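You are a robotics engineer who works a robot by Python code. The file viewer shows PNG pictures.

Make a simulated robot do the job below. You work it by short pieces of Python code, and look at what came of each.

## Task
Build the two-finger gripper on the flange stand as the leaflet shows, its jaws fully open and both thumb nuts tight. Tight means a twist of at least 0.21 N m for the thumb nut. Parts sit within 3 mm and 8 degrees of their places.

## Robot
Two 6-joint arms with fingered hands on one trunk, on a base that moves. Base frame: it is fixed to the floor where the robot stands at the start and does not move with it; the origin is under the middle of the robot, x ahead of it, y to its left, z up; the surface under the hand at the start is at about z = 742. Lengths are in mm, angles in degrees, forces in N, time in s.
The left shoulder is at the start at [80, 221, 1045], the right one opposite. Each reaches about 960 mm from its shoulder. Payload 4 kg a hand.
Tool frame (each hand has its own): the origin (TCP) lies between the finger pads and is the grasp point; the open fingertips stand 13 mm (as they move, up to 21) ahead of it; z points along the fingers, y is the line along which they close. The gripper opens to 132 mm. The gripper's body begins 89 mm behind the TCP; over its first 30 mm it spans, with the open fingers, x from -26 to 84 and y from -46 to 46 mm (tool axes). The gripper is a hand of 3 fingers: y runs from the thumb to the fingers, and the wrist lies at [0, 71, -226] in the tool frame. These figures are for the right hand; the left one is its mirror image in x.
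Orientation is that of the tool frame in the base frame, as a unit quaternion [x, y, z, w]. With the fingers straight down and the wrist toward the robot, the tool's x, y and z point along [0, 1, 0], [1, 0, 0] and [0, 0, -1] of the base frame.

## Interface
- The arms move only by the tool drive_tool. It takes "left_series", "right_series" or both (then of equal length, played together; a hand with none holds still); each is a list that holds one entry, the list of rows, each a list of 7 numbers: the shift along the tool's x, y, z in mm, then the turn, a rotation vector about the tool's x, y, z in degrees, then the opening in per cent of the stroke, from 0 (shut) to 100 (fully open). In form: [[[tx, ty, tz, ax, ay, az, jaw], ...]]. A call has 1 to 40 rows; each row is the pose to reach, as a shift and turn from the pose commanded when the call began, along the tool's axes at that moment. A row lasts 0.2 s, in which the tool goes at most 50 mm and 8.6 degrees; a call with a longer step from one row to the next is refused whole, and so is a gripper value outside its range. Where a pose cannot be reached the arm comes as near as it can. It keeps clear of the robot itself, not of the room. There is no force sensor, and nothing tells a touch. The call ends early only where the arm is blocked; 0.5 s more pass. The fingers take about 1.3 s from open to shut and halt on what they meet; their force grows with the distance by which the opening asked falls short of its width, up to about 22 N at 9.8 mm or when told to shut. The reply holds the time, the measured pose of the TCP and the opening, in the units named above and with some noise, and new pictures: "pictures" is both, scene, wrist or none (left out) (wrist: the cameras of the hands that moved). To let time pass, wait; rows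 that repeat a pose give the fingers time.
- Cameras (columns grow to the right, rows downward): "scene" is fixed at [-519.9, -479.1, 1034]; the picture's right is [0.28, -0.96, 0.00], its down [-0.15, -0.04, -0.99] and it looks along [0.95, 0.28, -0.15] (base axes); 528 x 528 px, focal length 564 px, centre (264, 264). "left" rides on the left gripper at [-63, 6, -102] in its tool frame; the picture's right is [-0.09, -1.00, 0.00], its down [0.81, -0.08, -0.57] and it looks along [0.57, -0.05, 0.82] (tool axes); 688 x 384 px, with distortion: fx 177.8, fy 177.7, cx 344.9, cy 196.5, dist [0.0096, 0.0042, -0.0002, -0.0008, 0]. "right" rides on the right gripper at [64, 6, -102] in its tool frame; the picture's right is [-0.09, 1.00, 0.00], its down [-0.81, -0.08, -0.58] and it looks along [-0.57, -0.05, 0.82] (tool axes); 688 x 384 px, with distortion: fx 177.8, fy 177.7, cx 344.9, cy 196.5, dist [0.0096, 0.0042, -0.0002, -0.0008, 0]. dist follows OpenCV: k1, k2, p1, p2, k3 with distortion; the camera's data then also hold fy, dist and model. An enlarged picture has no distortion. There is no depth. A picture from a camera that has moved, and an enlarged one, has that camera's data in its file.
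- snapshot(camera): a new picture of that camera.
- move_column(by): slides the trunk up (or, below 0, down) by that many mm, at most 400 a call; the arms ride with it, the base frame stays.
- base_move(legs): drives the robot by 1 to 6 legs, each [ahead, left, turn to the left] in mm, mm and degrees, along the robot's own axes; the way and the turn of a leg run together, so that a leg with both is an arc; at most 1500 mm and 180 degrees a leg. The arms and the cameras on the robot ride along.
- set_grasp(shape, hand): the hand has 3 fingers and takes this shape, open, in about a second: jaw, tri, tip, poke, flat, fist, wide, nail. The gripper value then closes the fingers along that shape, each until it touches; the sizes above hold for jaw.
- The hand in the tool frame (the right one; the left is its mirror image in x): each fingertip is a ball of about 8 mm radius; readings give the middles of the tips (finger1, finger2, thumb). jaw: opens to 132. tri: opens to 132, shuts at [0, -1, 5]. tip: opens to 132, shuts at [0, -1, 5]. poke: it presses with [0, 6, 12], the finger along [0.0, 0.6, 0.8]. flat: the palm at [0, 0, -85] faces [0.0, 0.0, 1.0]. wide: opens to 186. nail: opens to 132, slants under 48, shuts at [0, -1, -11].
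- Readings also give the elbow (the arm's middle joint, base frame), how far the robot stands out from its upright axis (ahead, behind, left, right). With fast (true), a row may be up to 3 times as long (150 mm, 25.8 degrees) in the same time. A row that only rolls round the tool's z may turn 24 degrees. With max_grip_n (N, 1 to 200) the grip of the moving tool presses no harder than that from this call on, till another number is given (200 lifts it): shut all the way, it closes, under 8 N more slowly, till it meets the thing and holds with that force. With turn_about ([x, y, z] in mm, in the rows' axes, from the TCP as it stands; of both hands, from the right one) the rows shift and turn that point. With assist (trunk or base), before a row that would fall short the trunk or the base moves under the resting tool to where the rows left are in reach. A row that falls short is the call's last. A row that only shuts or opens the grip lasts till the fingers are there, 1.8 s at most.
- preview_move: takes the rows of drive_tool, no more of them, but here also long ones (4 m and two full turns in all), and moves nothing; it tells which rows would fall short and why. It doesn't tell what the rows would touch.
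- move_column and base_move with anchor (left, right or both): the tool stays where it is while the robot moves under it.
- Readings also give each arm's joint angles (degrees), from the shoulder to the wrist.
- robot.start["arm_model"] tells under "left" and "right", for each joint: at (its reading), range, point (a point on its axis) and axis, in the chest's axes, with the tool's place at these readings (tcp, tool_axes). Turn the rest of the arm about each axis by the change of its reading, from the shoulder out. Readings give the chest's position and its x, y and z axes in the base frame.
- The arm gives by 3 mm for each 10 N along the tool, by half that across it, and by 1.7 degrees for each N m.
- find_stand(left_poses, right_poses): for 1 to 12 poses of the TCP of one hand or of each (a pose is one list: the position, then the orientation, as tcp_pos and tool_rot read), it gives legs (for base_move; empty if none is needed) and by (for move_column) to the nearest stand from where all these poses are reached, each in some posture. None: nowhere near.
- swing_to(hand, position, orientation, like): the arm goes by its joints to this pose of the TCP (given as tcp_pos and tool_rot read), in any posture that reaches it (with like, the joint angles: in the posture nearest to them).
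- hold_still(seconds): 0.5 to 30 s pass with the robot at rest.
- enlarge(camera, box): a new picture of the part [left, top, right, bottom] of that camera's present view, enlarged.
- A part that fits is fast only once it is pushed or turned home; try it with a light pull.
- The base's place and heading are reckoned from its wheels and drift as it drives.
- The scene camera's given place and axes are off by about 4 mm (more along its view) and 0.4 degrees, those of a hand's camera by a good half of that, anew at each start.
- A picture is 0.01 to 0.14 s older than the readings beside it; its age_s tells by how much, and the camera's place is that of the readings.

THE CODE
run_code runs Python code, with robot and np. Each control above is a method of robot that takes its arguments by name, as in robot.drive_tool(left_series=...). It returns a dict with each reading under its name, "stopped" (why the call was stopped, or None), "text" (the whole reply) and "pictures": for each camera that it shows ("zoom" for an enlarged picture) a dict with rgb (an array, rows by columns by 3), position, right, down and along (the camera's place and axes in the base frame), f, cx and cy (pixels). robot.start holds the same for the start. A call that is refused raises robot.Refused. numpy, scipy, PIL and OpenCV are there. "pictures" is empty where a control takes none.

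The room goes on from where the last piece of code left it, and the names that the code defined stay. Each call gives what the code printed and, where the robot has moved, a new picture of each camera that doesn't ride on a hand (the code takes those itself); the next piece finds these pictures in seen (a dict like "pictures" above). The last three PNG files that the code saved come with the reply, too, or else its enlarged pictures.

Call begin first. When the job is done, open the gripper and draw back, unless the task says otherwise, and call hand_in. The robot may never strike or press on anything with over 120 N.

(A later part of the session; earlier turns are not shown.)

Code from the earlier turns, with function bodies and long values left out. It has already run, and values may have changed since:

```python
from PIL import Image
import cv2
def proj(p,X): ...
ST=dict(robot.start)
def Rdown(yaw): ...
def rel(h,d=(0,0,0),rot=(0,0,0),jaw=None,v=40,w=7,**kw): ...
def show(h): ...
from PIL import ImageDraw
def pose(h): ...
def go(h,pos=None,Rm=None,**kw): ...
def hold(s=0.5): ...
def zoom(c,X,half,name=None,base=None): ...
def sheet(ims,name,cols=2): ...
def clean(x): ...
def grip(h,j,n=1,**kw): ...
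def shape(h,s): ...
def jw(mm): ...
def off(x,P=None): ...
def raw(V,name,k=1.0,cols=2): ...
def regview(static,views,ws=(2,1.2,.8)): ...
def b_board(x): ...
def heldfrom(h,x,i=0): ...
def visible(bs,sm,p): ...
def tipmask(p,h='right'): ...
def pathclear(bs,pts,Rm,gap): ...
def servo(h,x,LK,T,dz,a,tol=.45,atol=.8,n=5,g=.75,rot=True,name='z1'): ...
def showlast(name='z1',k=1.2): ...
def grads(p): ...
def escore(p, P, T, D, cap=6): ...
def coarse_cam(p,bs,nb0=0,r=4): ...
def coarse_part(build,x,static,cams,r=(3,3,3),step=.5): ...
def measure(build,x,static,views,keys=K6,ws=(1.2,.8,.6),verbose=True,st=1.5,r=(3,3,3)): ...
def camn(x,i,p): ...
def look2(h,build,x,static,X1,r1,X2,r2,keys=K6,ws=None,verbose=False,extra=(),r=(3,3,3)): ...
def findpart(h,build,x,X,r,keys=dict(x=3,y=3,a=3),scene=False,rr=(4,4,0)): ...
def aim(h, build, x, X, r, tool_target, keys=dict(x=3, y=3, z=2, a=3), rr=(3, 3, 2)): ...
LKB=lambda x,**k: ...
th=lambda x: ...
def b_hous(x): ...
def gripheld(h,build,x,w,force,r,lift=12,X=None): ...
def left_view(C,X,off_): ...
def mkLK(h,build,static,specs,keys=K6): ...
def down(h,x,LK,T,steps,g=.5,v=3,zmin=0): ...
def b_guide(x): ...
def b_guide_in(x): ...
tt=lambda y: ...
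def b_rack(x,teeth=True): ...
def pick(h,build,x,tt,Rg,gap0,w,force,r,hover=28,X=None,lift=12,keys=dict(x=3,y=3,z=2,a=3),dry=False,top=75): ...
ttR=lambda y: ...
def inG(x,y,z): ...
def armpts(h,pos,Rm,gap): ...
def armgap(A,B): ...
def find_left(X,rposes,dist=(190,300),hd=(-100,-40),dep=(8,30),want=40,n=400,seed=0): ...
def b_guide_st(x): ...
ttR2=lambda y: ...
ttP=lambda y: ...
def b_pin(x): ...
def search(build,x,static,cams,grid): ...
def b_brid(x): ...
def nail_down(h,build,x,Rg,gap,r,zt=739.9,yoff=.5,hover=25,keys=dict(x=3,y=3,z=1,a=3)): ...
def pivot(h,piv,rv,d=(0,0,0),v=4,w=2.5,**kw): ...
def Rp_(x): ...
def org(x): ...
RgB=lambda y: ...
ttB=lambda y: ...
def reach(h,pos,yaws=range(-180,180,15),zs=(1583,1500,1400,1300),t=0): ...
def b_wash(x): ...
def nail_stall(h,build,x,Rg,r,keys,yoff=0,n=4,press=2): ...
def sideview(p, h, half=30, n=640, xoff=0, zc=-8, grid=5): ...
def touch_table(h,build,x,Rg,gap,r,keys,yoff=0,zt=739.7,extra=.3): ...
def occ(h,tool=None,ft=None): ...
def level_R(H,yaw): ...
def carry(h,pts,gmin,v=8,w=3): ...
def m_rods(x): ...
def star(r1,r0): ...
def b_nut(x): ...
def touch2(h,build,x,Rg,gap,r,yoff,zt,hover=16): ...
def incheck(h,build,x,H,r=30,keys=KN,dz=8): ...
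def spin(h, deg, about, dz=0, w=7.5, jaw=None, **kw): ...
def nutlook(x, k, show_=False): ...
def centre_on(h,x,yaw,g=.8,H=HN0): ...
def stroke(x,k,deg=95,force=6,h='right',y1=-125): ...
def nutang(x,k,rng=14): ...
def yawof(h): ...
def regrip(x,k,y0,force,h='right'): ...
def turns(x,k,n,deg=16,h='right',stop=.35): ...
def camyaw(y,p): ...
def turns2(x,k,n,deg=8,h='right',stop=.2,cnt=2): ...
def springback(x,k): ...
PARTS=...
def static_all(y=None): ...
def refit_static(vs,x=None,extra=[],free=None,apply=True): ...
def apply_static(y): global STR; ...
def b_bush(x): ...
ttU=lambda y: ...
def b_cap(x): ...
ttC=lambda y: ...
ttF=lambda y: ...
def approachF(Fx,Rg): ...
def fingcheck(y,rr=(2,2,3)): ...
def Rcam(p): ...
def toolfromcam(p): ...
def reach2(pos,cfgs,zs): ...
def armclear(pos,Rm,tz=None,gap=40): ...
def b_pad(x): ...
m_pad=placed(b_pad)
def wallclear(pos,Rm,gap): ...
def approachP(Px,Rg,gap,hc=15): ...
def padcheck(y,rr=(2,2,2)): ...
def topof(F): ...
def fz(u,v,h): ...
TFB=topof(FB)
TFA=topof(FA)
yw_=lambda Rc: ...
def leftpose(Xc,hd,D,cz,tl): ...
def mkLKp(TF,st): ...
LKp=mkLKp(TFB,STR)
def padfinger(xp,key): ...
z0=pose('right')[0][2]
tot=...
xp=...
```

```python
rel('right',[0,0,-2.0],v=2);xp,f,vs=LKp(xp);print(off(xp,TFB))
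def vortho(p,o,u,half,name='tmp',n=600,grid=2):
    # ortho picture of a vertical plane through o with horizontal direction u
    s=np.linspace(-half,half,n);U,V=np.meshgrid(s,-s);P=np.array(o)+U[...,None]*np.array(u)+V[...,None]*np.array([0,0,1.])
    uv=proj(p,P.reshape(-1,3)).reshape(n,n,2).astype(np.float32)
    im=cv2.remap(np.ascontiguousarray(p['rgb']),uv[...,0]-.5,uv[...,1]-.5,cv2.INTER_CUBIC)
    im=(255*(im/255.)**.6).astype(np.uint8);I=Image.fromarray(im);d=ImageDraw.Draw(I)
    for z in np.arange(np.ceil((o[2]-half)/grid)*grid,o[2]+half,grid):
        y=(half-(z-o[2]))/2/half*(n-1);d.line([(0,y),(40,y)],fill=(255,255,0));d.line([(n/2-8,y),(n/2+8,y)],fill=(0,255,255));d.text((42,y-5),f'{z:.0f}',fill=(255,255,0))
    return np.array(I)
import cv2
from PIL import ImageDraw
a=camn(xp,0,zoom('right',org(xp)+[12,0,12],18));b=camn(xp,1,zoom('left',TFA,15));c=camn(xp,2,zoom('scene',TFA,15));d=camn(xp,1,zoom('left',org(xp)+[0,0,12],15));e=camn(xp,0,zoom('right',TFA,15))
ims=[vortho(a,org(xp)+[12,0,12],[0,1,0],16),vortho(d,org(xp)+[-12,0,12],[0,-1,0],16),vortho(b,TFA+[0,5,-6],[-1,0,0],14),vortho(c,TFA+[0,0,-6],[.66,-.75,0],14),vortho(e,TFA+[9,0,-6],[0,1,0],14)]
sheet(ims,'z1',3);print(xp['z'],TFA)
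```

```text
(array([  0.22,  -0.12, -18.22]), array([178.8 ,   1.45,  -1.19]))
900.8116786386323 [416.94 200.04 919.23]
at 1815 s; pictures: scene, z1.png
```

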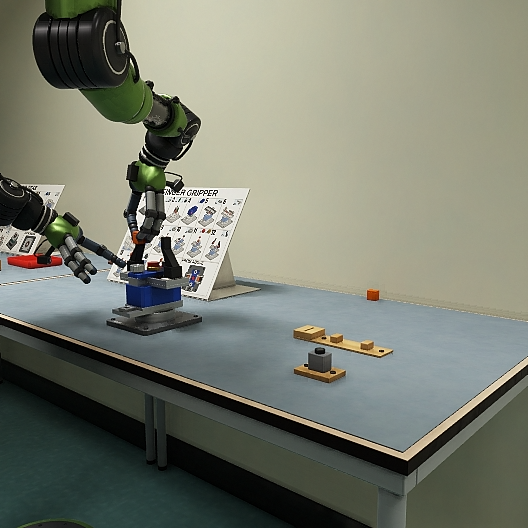

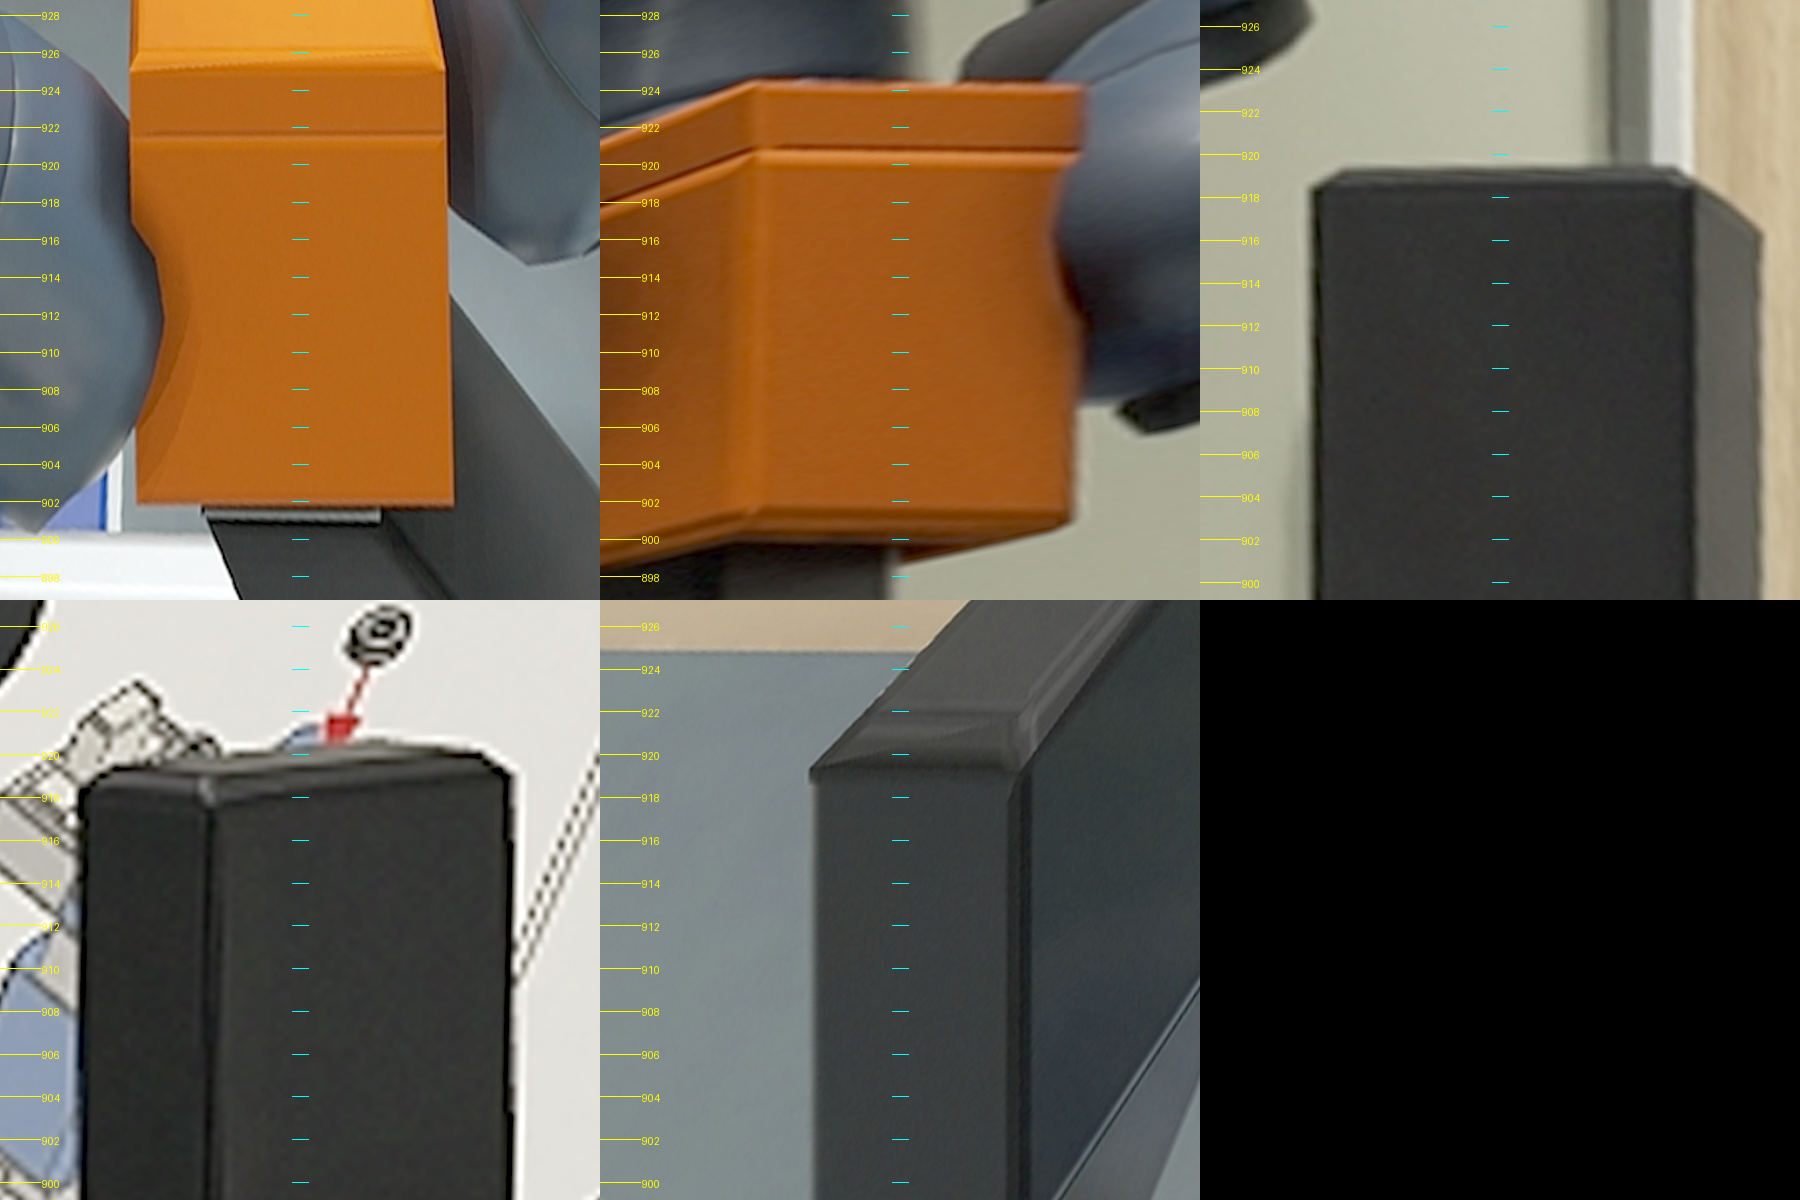

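```python
rel('right',[0,0,-2.0],v=2);xp,f,vs=LKp(xp);print(off(xp,TFB))
grip('right',jw(38),2)
rel('right',[0,0,45],v=10)
xp,f,vs=LKp(xp);print(off(xp,TFB));xp=padfinger(xp,'fb');showlast('z1',1.3)
```

```text
(array([ -0.27,   0.11, -18.91]), array([178.57,   0.82,  -1.28]))
(array([ -0.34,  -0.18, -18.94]), array([179.64,   0.73,  -0.1 ]))
pad [ -0.05  -0.66 -18.98] finger top [ 0.26 -0.73 -0.  ] base dz -0.0 rel z -18.98 tcp [420.57 284.17 962.2 ] 38.6
at 1818 s; pictures: scene, z1.png
```

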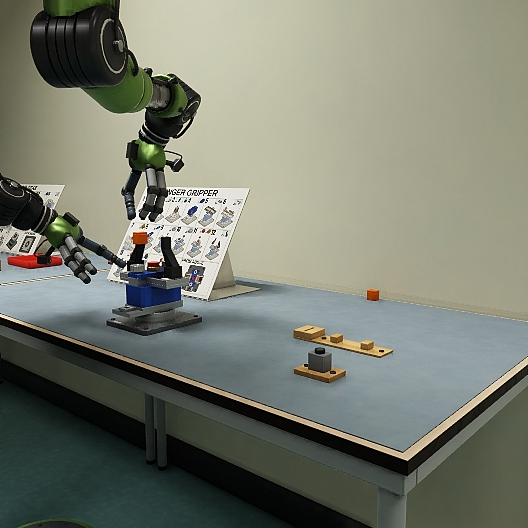

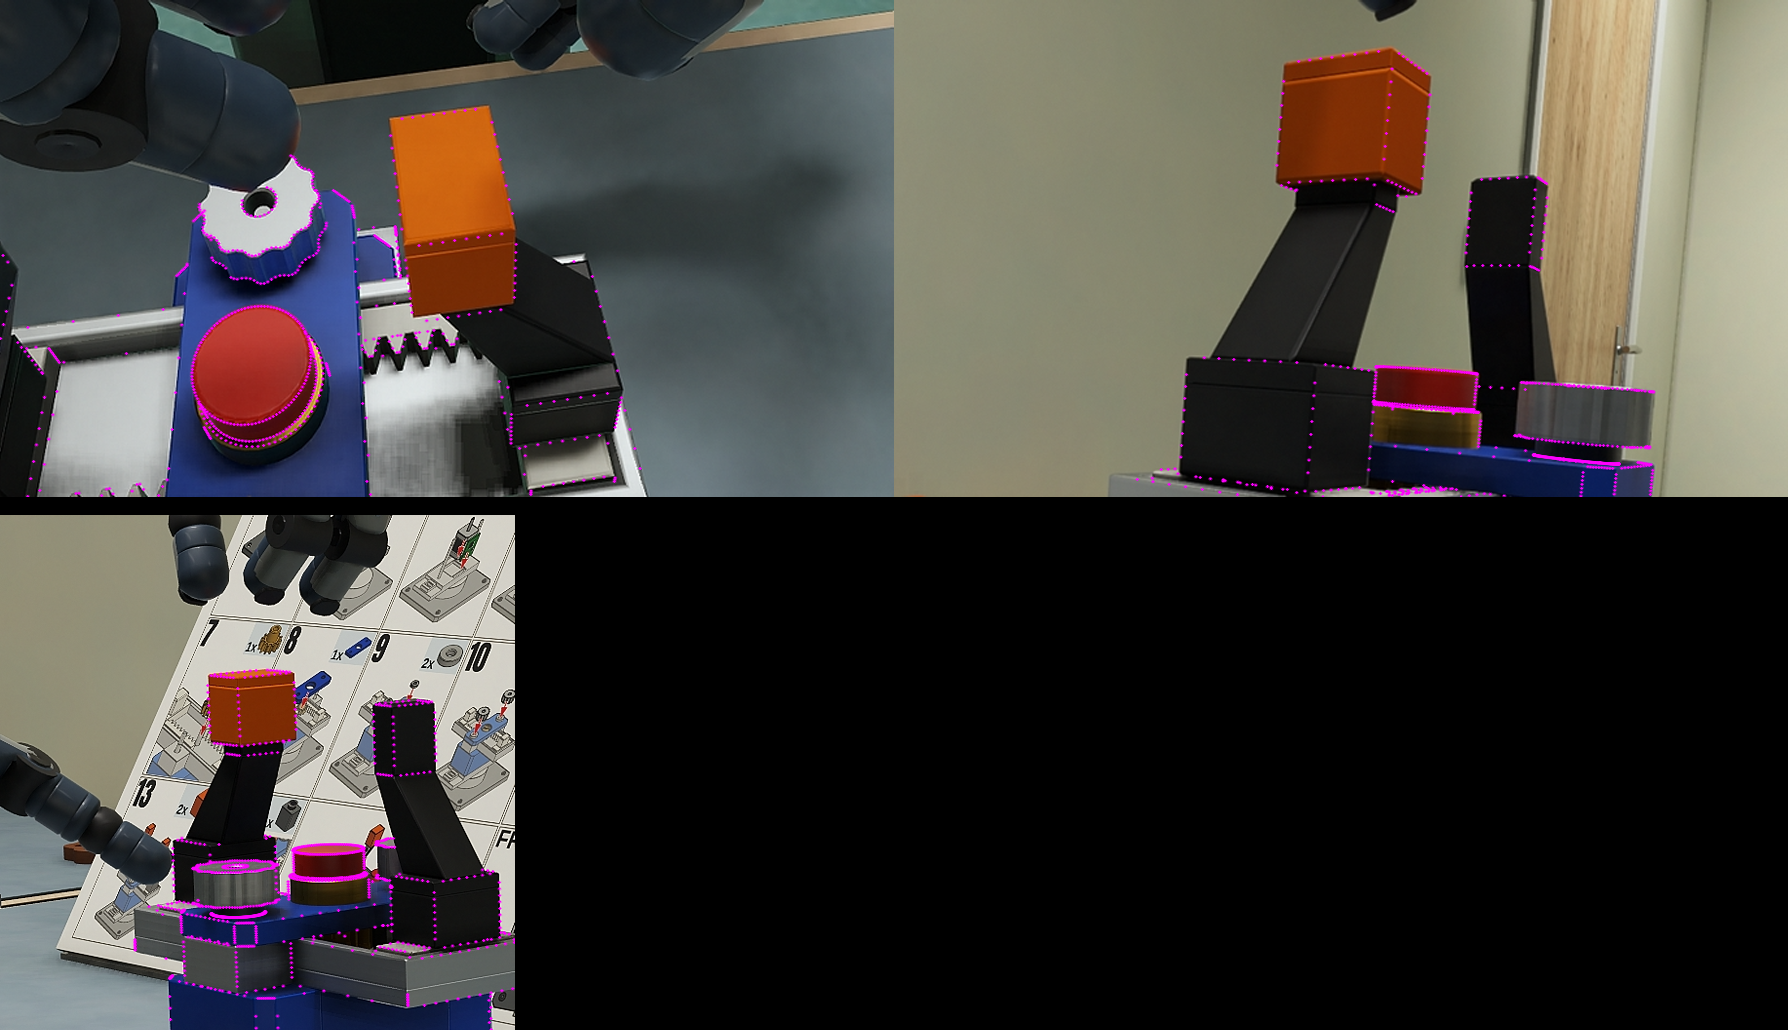

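```python
go('right',TFB+[0,0,50],Rdown(-90),v=10)
shape('right','nail');grip('right',0,2,max_grip_n=15);print(ST['right_fingertips'],ST['right_finger_gap'])
p,Rc=pose('right')
go('right',TFB+[0,-1,8],Rdown(-90),v=8);show('right')
vs=[zoom('right',TFB+[0,0,5],30),zoom('left',TFB+[0,0,5],35),zoom('scene',TFB+[0,0,5],35)];raw(vs,'z1',k=1.3)
```

```text
[[11.8, 6.3, -11.6], [-11.7, 3.9, -10.9], [0.0, -2.8, -14.0]] 0.1
right [419.02 284.69 926.4 ] yaw -89.8 z [-0.003, -0.005, -1.0] gap 0.1 q [-31.4 -17.6   0.  103.9  36.3 -67.4 113.1] t 1827.4
at 1828 s; pictures: scene, z1.png
```

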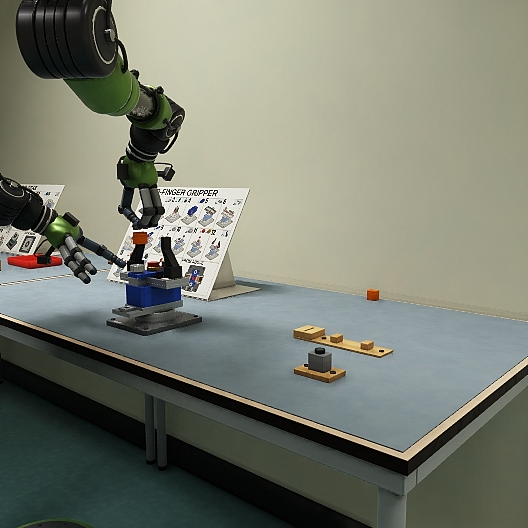

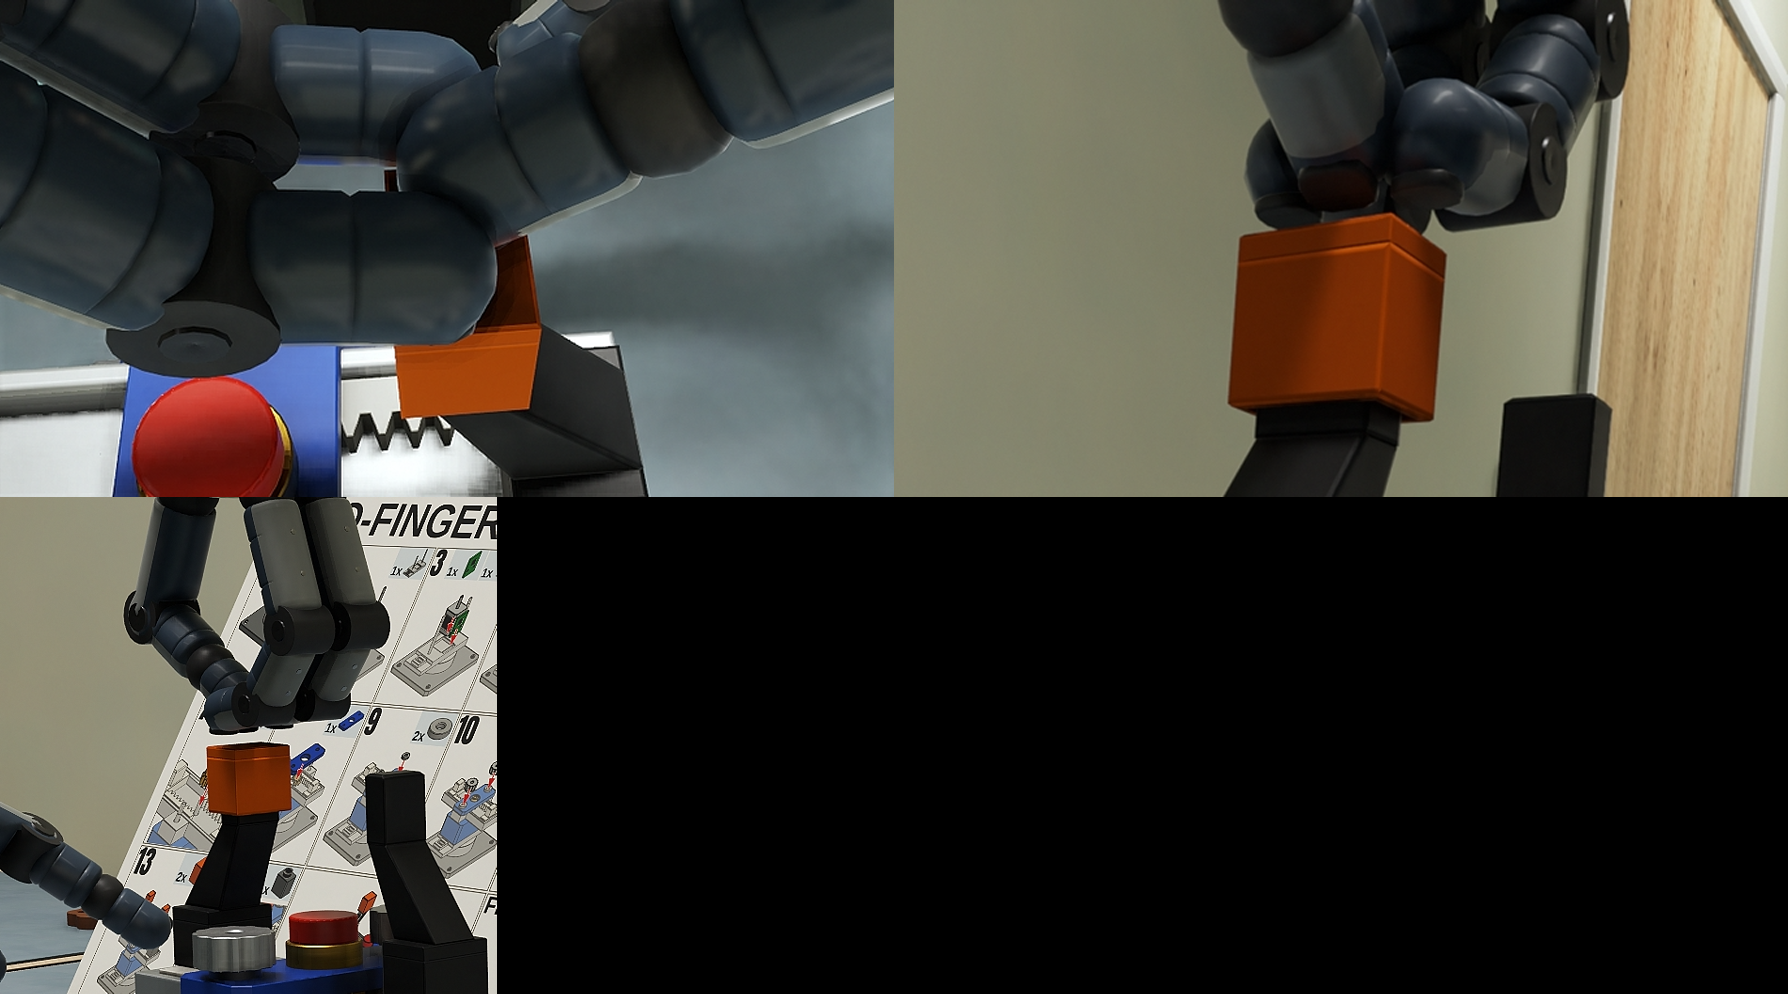

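```python
z0=pose('right')[0][2];tot=0
for dz in (4,2,2,2,2,2,2):
    rel('right',[0,0,-dz],v=2);tot+=dz;F=(tot-(z0-pose('right')[0][2]))/.3
    xp=padfinger(xp,'fb');print('   force est',round(F),ST['right_fingertips'])
    if F>30: break
hold(.5);showlast('z1',1.3)
```

```text
pad [ -0.08  -0.88 -19.11] finger top [ 0.36 -1.1  -0.08] base dz -0.05 rel z -19.03 tcp [417.68 284.74 922.3 ] 0.1
   force est 0 [[12.0, 4.7, -11.9], [-11.7, 3.1, -10.9], [0.4, -1.8, -13.6]]
pad [ -0.01  -0.9  -19.16] finger top [ 0.37 -1.08 -0.06] base dz -0.04 rel z -19.1 tcp [417.96 284.86 922.  ] 0.1
   force est 5 [[12.0, 4.7, -11.9], [-11.7, 3.1, -10.9], [0.4, -1.8, -13.6]]
pad [  0.03  -0.88 -19.28] finger top [ 0.36 -1.05 -0.09] base dz -0.07 rel z -19.19 tcp [417.56 285.01 920.3 ] 0.1
   force est 6 [[11.6, 4.5, -13.4], [-12.2, 3.2, -12.2], [0.4, -1.8, -13.6]]
pad [  0.04  -0.86 -19.27] finger top [ 0.35 -1.   -0.1 ] base dz -0.08 rel z -19.17 tcp [417.61 285.15 920.1 ] 0.1
   force est 12 [[11.6, 4.5, -13.4], [-12.2, 3.2, -12.2], [0.4, -1.8, -13.6]]
pad [  0.19  -0.48 -19.22] finger top [ 0.58 -1.18 -0.1 ] base dz -0.05 rel z -19.12 tcp [418.63 286.04 918.6 ] 0.1
   force est 14 [[12.1, 3.8, -12.8], [-11.7, 3.4, -13.0], [0.3, -1.9, -15.2]]
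pad [  0.3   -0.46 -19.23] finger top [ 0.43 -1.22 -0.08] base dz 0.01 rel z -19.15 tcp [419.17 286.07 917.1 ] 0.1
   force est 16 [[12.7, 4.1, -14.3], [-11.7, 3.4, -13.0], [0.3, -1.9, -15.2]]
pad [  0.18  -0.33 -19.32] finger top [ 0.33 -1.07 -0.14] base dz -0.07 rel z -19.19 tcp [419.09 286.25 917.  ] 0.1
   force est 22 [[12.7, 4.1, -14.3], [-11.7, 3.4, -13.0], [0.3, -1.9, -15.2]]
at 1835 s; pictures: scene, z1.png
```

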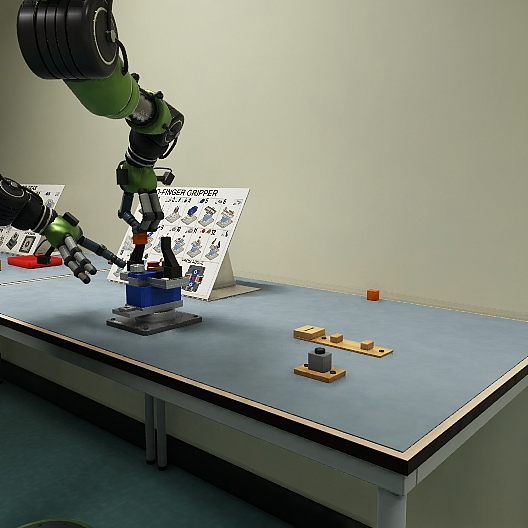

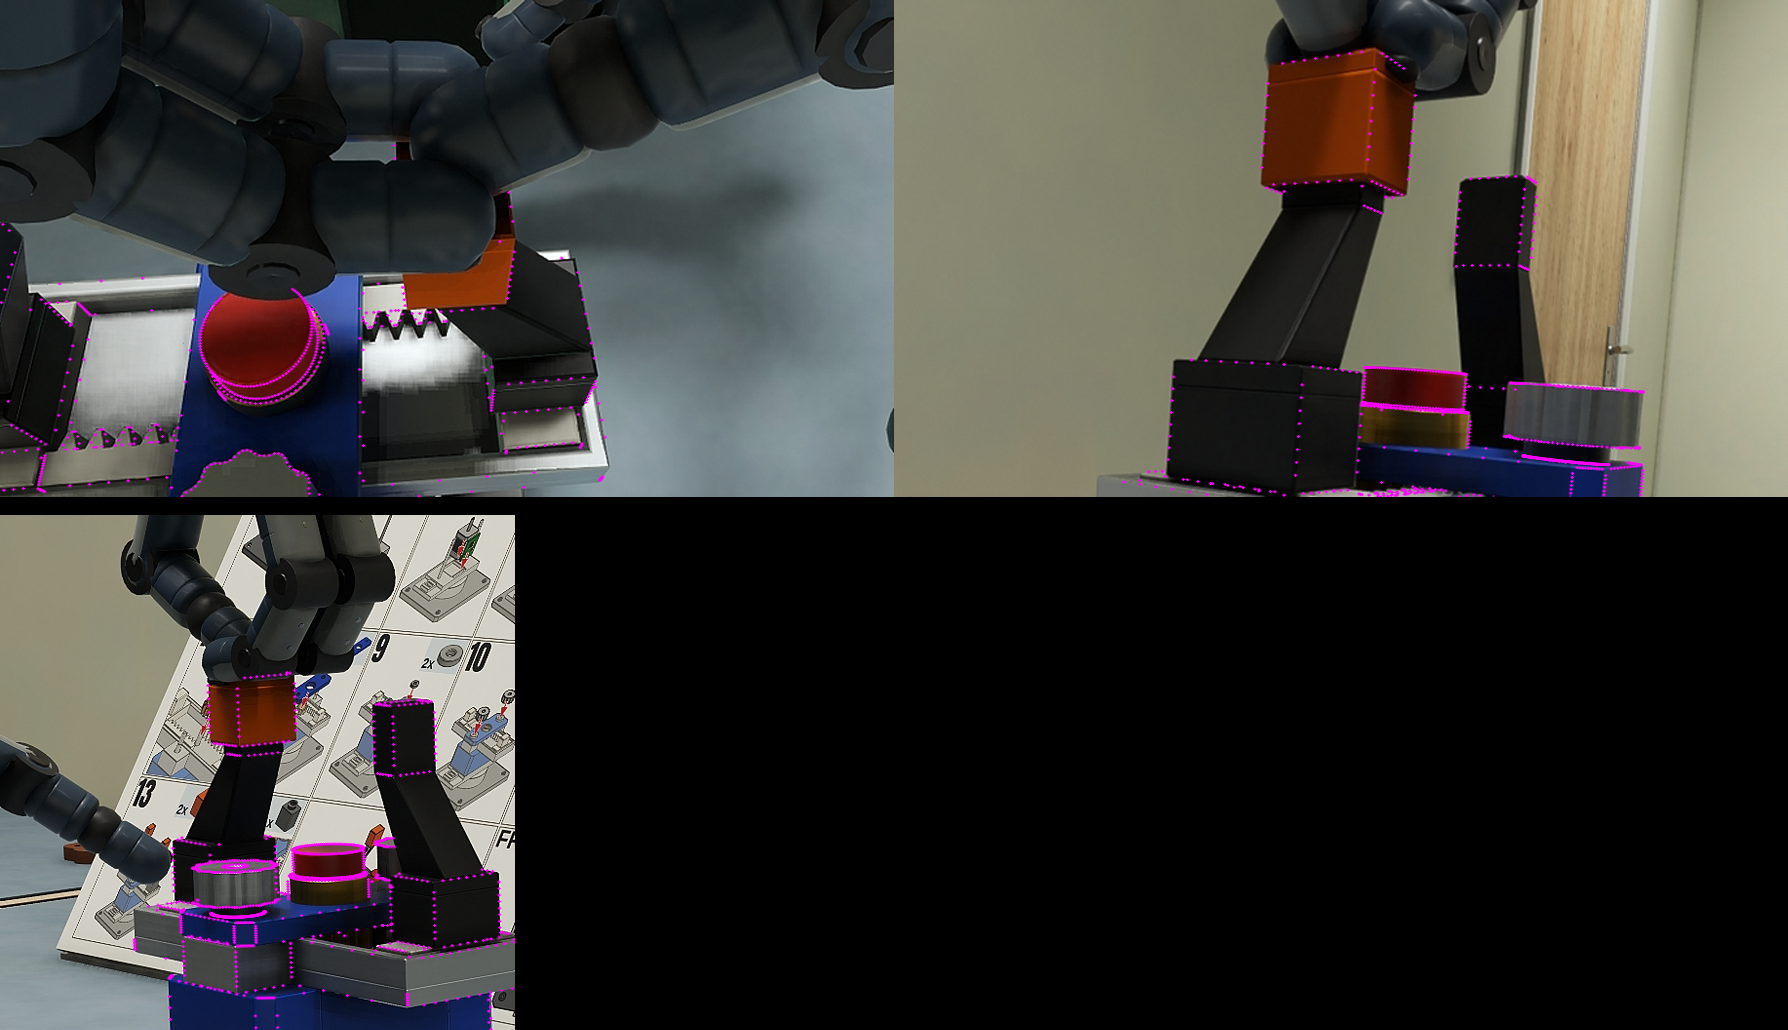

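```python
for dz in (2,2):
    rel('right',[0,0,-dz],v=2);tot+=dz;F=(tot-(z0-pose('right')[0][2]))/.3
    xp=padfinger(xp,'fb');print('   force est',round(F),ST['right_fingertips'])
    if F>31: break
hold(.5)
rel('right',[0,0,14],v=4);rel('right',[0,0,35],v=10);xp=padfinger(xp,'fb')
shape('right','jaw');grip('right',jw(36),2)
Rg=Rdown(-90.5);tt=org(xp)+[0,0,14]-Rg[:,2]*4.5+Rg[:,1]*.5
go('right',tt+[0,0,25],Rg,v=8);xp,f,vs=LKp(xp);print(tt-toolfromcam(camn(xp,0,vs[0]))[0])
d=tt-toolfromcam(camn(xp,0,vs[0]))[0];rel('right',d*[.7,.7,.95],v=5);xp,f,vs=LKp(xp);print(tt-toolfromcam(camn(xp,0,vs[0]))[0]);showlast('z1',1.3)
```

```text
pad [  0.12  -0.18 -19.35] finger top [ 0.51 -0.84 -0.16] base dz -0.13 rel z -19.19 tcp [419.1  286.47 916.7 ] 0.1
   force est 28 [[12.7, 4.1, -14.3], [-11.7, 3.4, -13.0], [-0.3, -2.3, -15.2]]
pad [  0.17  -0.03 -19.43] finger top [ 0.39 -0.72 -0.38] base dz -0.4 rel z -19.05 tcp [419.93 287.07 915.4 ] 0.1
   force est 30 [[12.7, 4.1, -14.3], [-12.3, 2.1, -14.2], [-0.3, -2.3, -15.2]]
pad [ -0.08  -0.42 -18.99] finger top [ 0.26 -0.98  0.02] base dz 0.08 rel z -19.01 tcp [418.01 286.2  954.2 ] 0.1
[  1.26   1.21 -25.24]
[ 0.13  0.74 -0.75]
at 1848 s; pictures: scene, z1.png
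```

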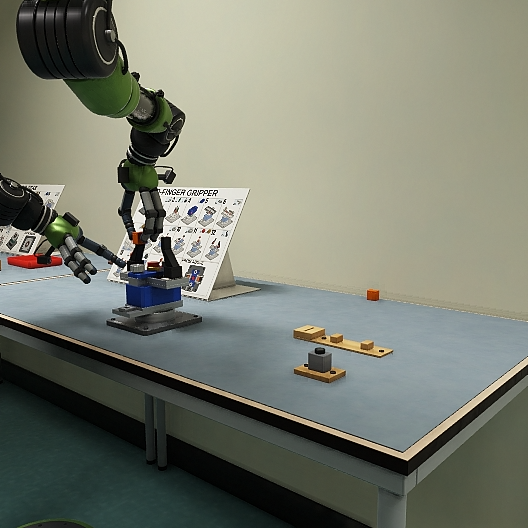

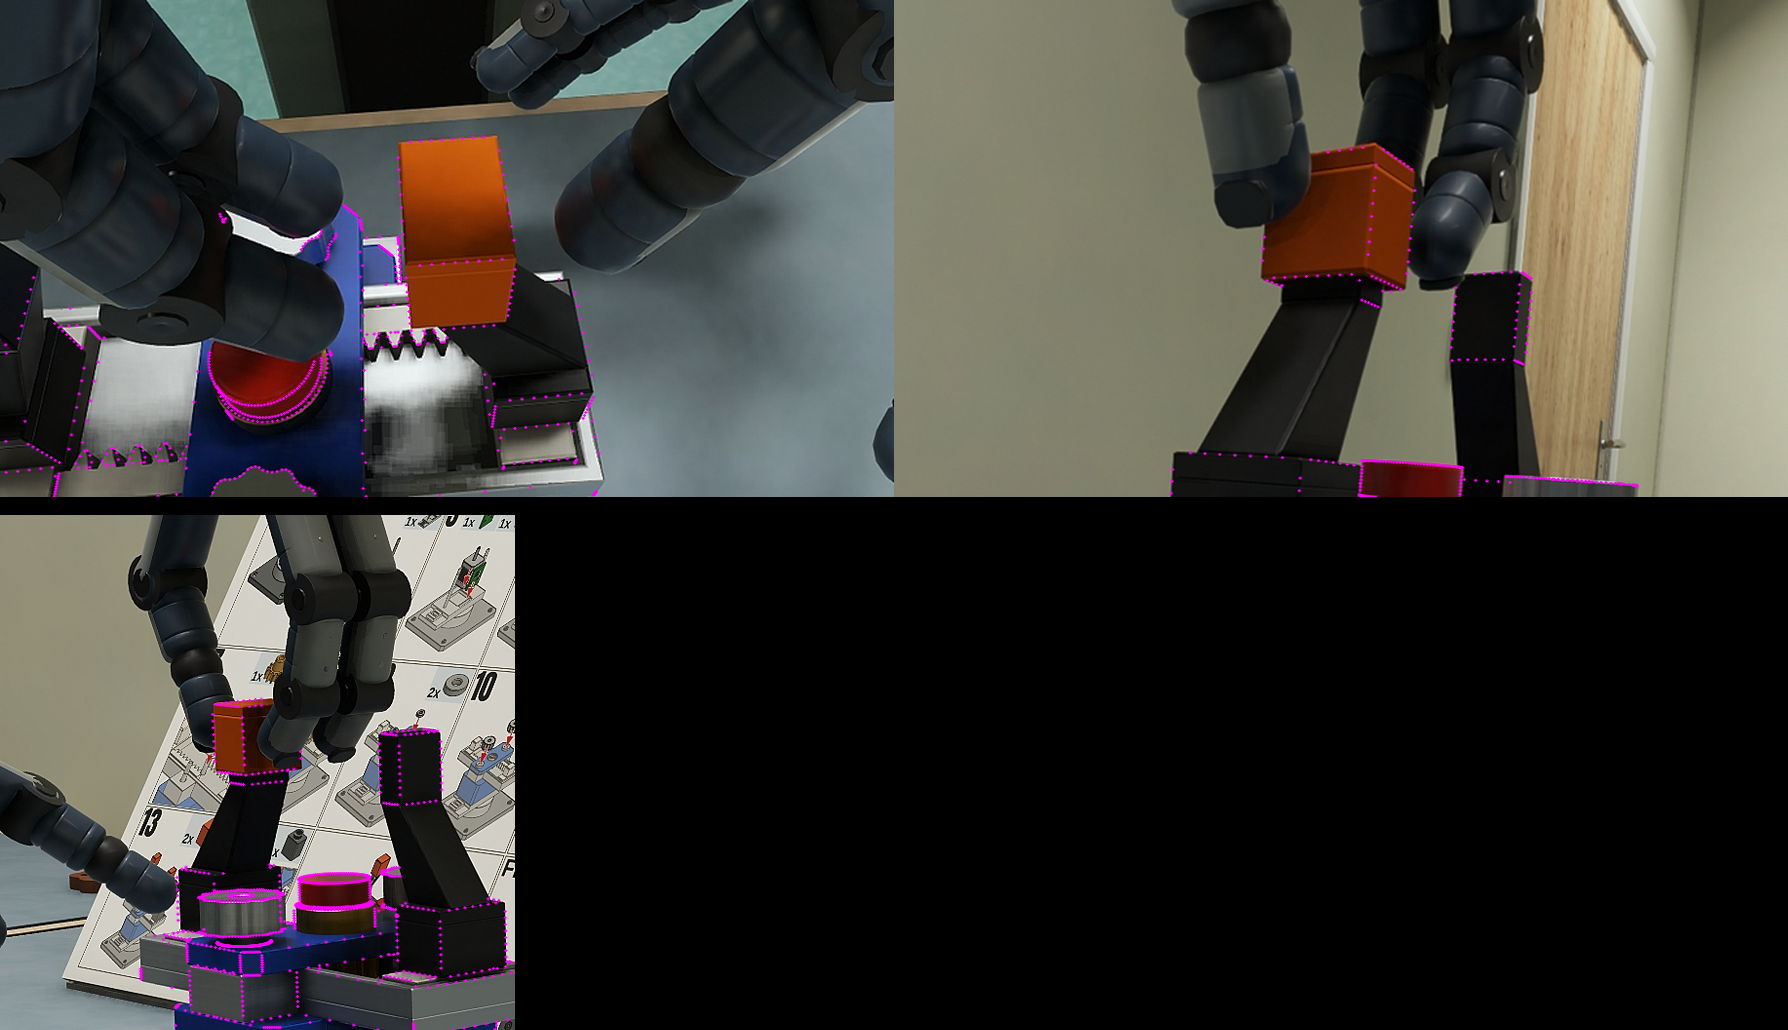

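```python
rel('right',[0,.7,0],v=2)
grip('right',0,2,max_grip_n=5);xp=padfinger(xp,'fb')
for dz in (1.2,1.2,1.2):
    rel('right',[0,0,dz],v=2);xp,f,vs=LKp(xp,r=(1,1,2.5));xp=padfinger(xp,'fb')
showlast('z1',1.3)
```

```text
pad [ -0.26   0.67 -18.1 ] finger top [ 0.19 -0.31  0.12] base dz 0.12 rel z -18.22 tcp [420.11 285.94 920.7 ] 14.8
pad [ -0.19   0.63 -18.15] finger top [ 0.19 -0.35  0.1 ] base dz 0.11 rel z -18.25 tcp [420.01 285.9  920.7 ] 14.7
pad [  0.04   0.69 -17.57] finger top [ 0.31 -0.38  0.1 ] base dz 0.09 rel z -17.68 tcp [421.36 286.07 922.6 ] 14.7
pad [  0.59   0.91 -14.88] finger top [ 0.15 -0.16  0.16] base dz 0.12 rel z -15.03 tcp [420.68 284.66 924.6 ] 14.6
at 1851 s; pictures: scene, z1.png
```

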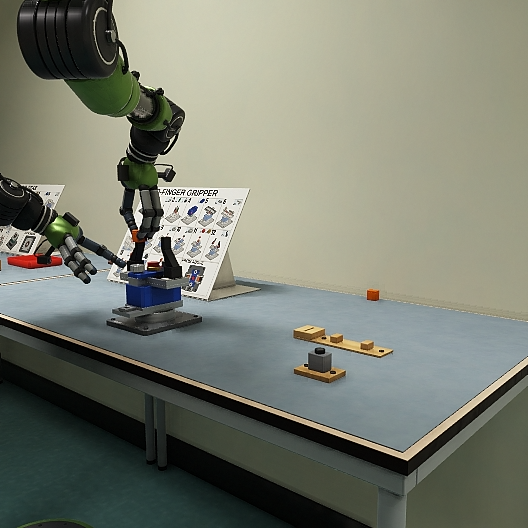

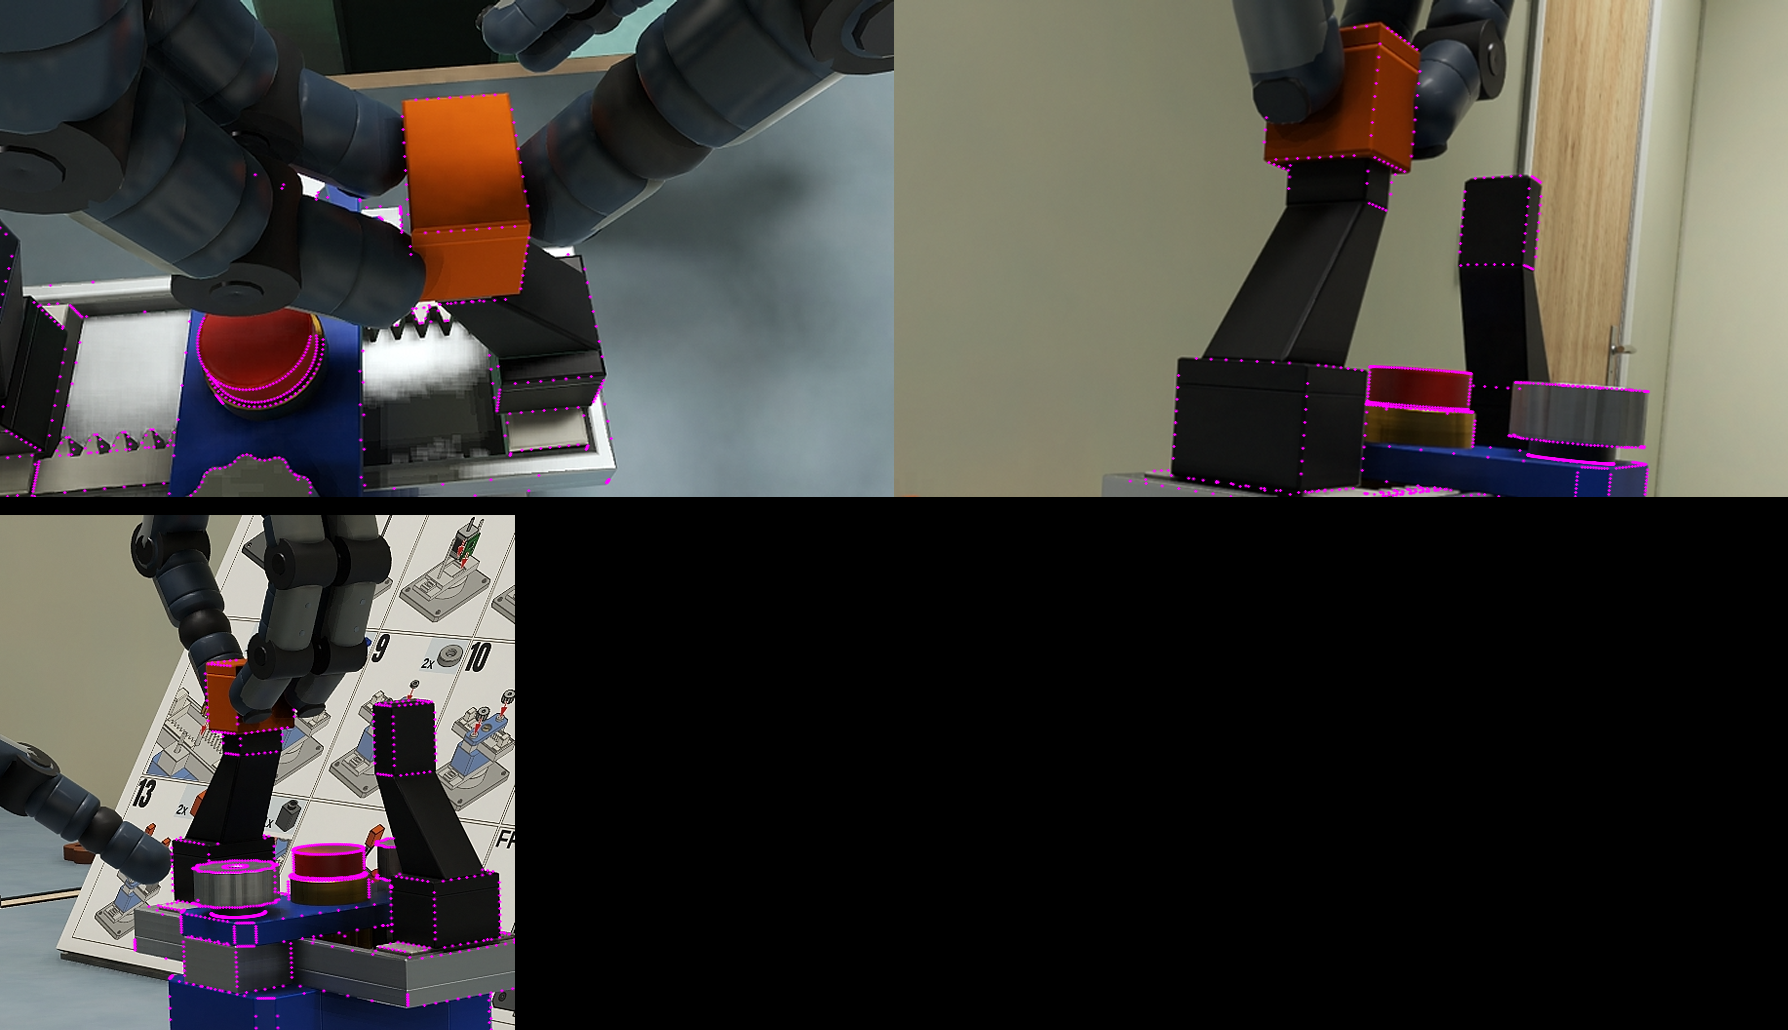

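```python
rel('right',[0,0,-3],v=3);xp,f,vs=LKp(dict(xp,z=xp['z']-3),r=(1,1,2.5));print(off(xp,TFB))
rel('right',[0,0,-2.8],v=2);xp,f,vs=LKp(dict(xp,z=xp['z']-1),r=(1,1,2.5));print(off(xp,TFB))
grip('right',jw(38),2)
rel('right',[0,0,45],v=10)
xp,f,vs=LKp(xp);print(off(xp,TFB));xp=padfinger(xp,'fb');showlast('z1',1.3)
PB=clean(xp);PARTS['pb']=[m_pad,PB];STR=static_all()
```

```text
(array([  0.35,   1.08, -17.08]), array([179.47,   0.69,   0.6 ]))
(array([  0.5 ,   1.04, -18.82]), array([179.03,   0.76,   0.48]))
(array([  0.39,   0.53, -18.92]), array([179.76,   0.8 ,   0.29]))
pad [  0.4    0.36 -18.94] finger top [ 0.41 -0.67  0.03] base dz 0.09 rel z -18.97 tcp [422.23 286.34 962.5 ] 37.9
at 1855 s; pictures: scene, z1.png
```

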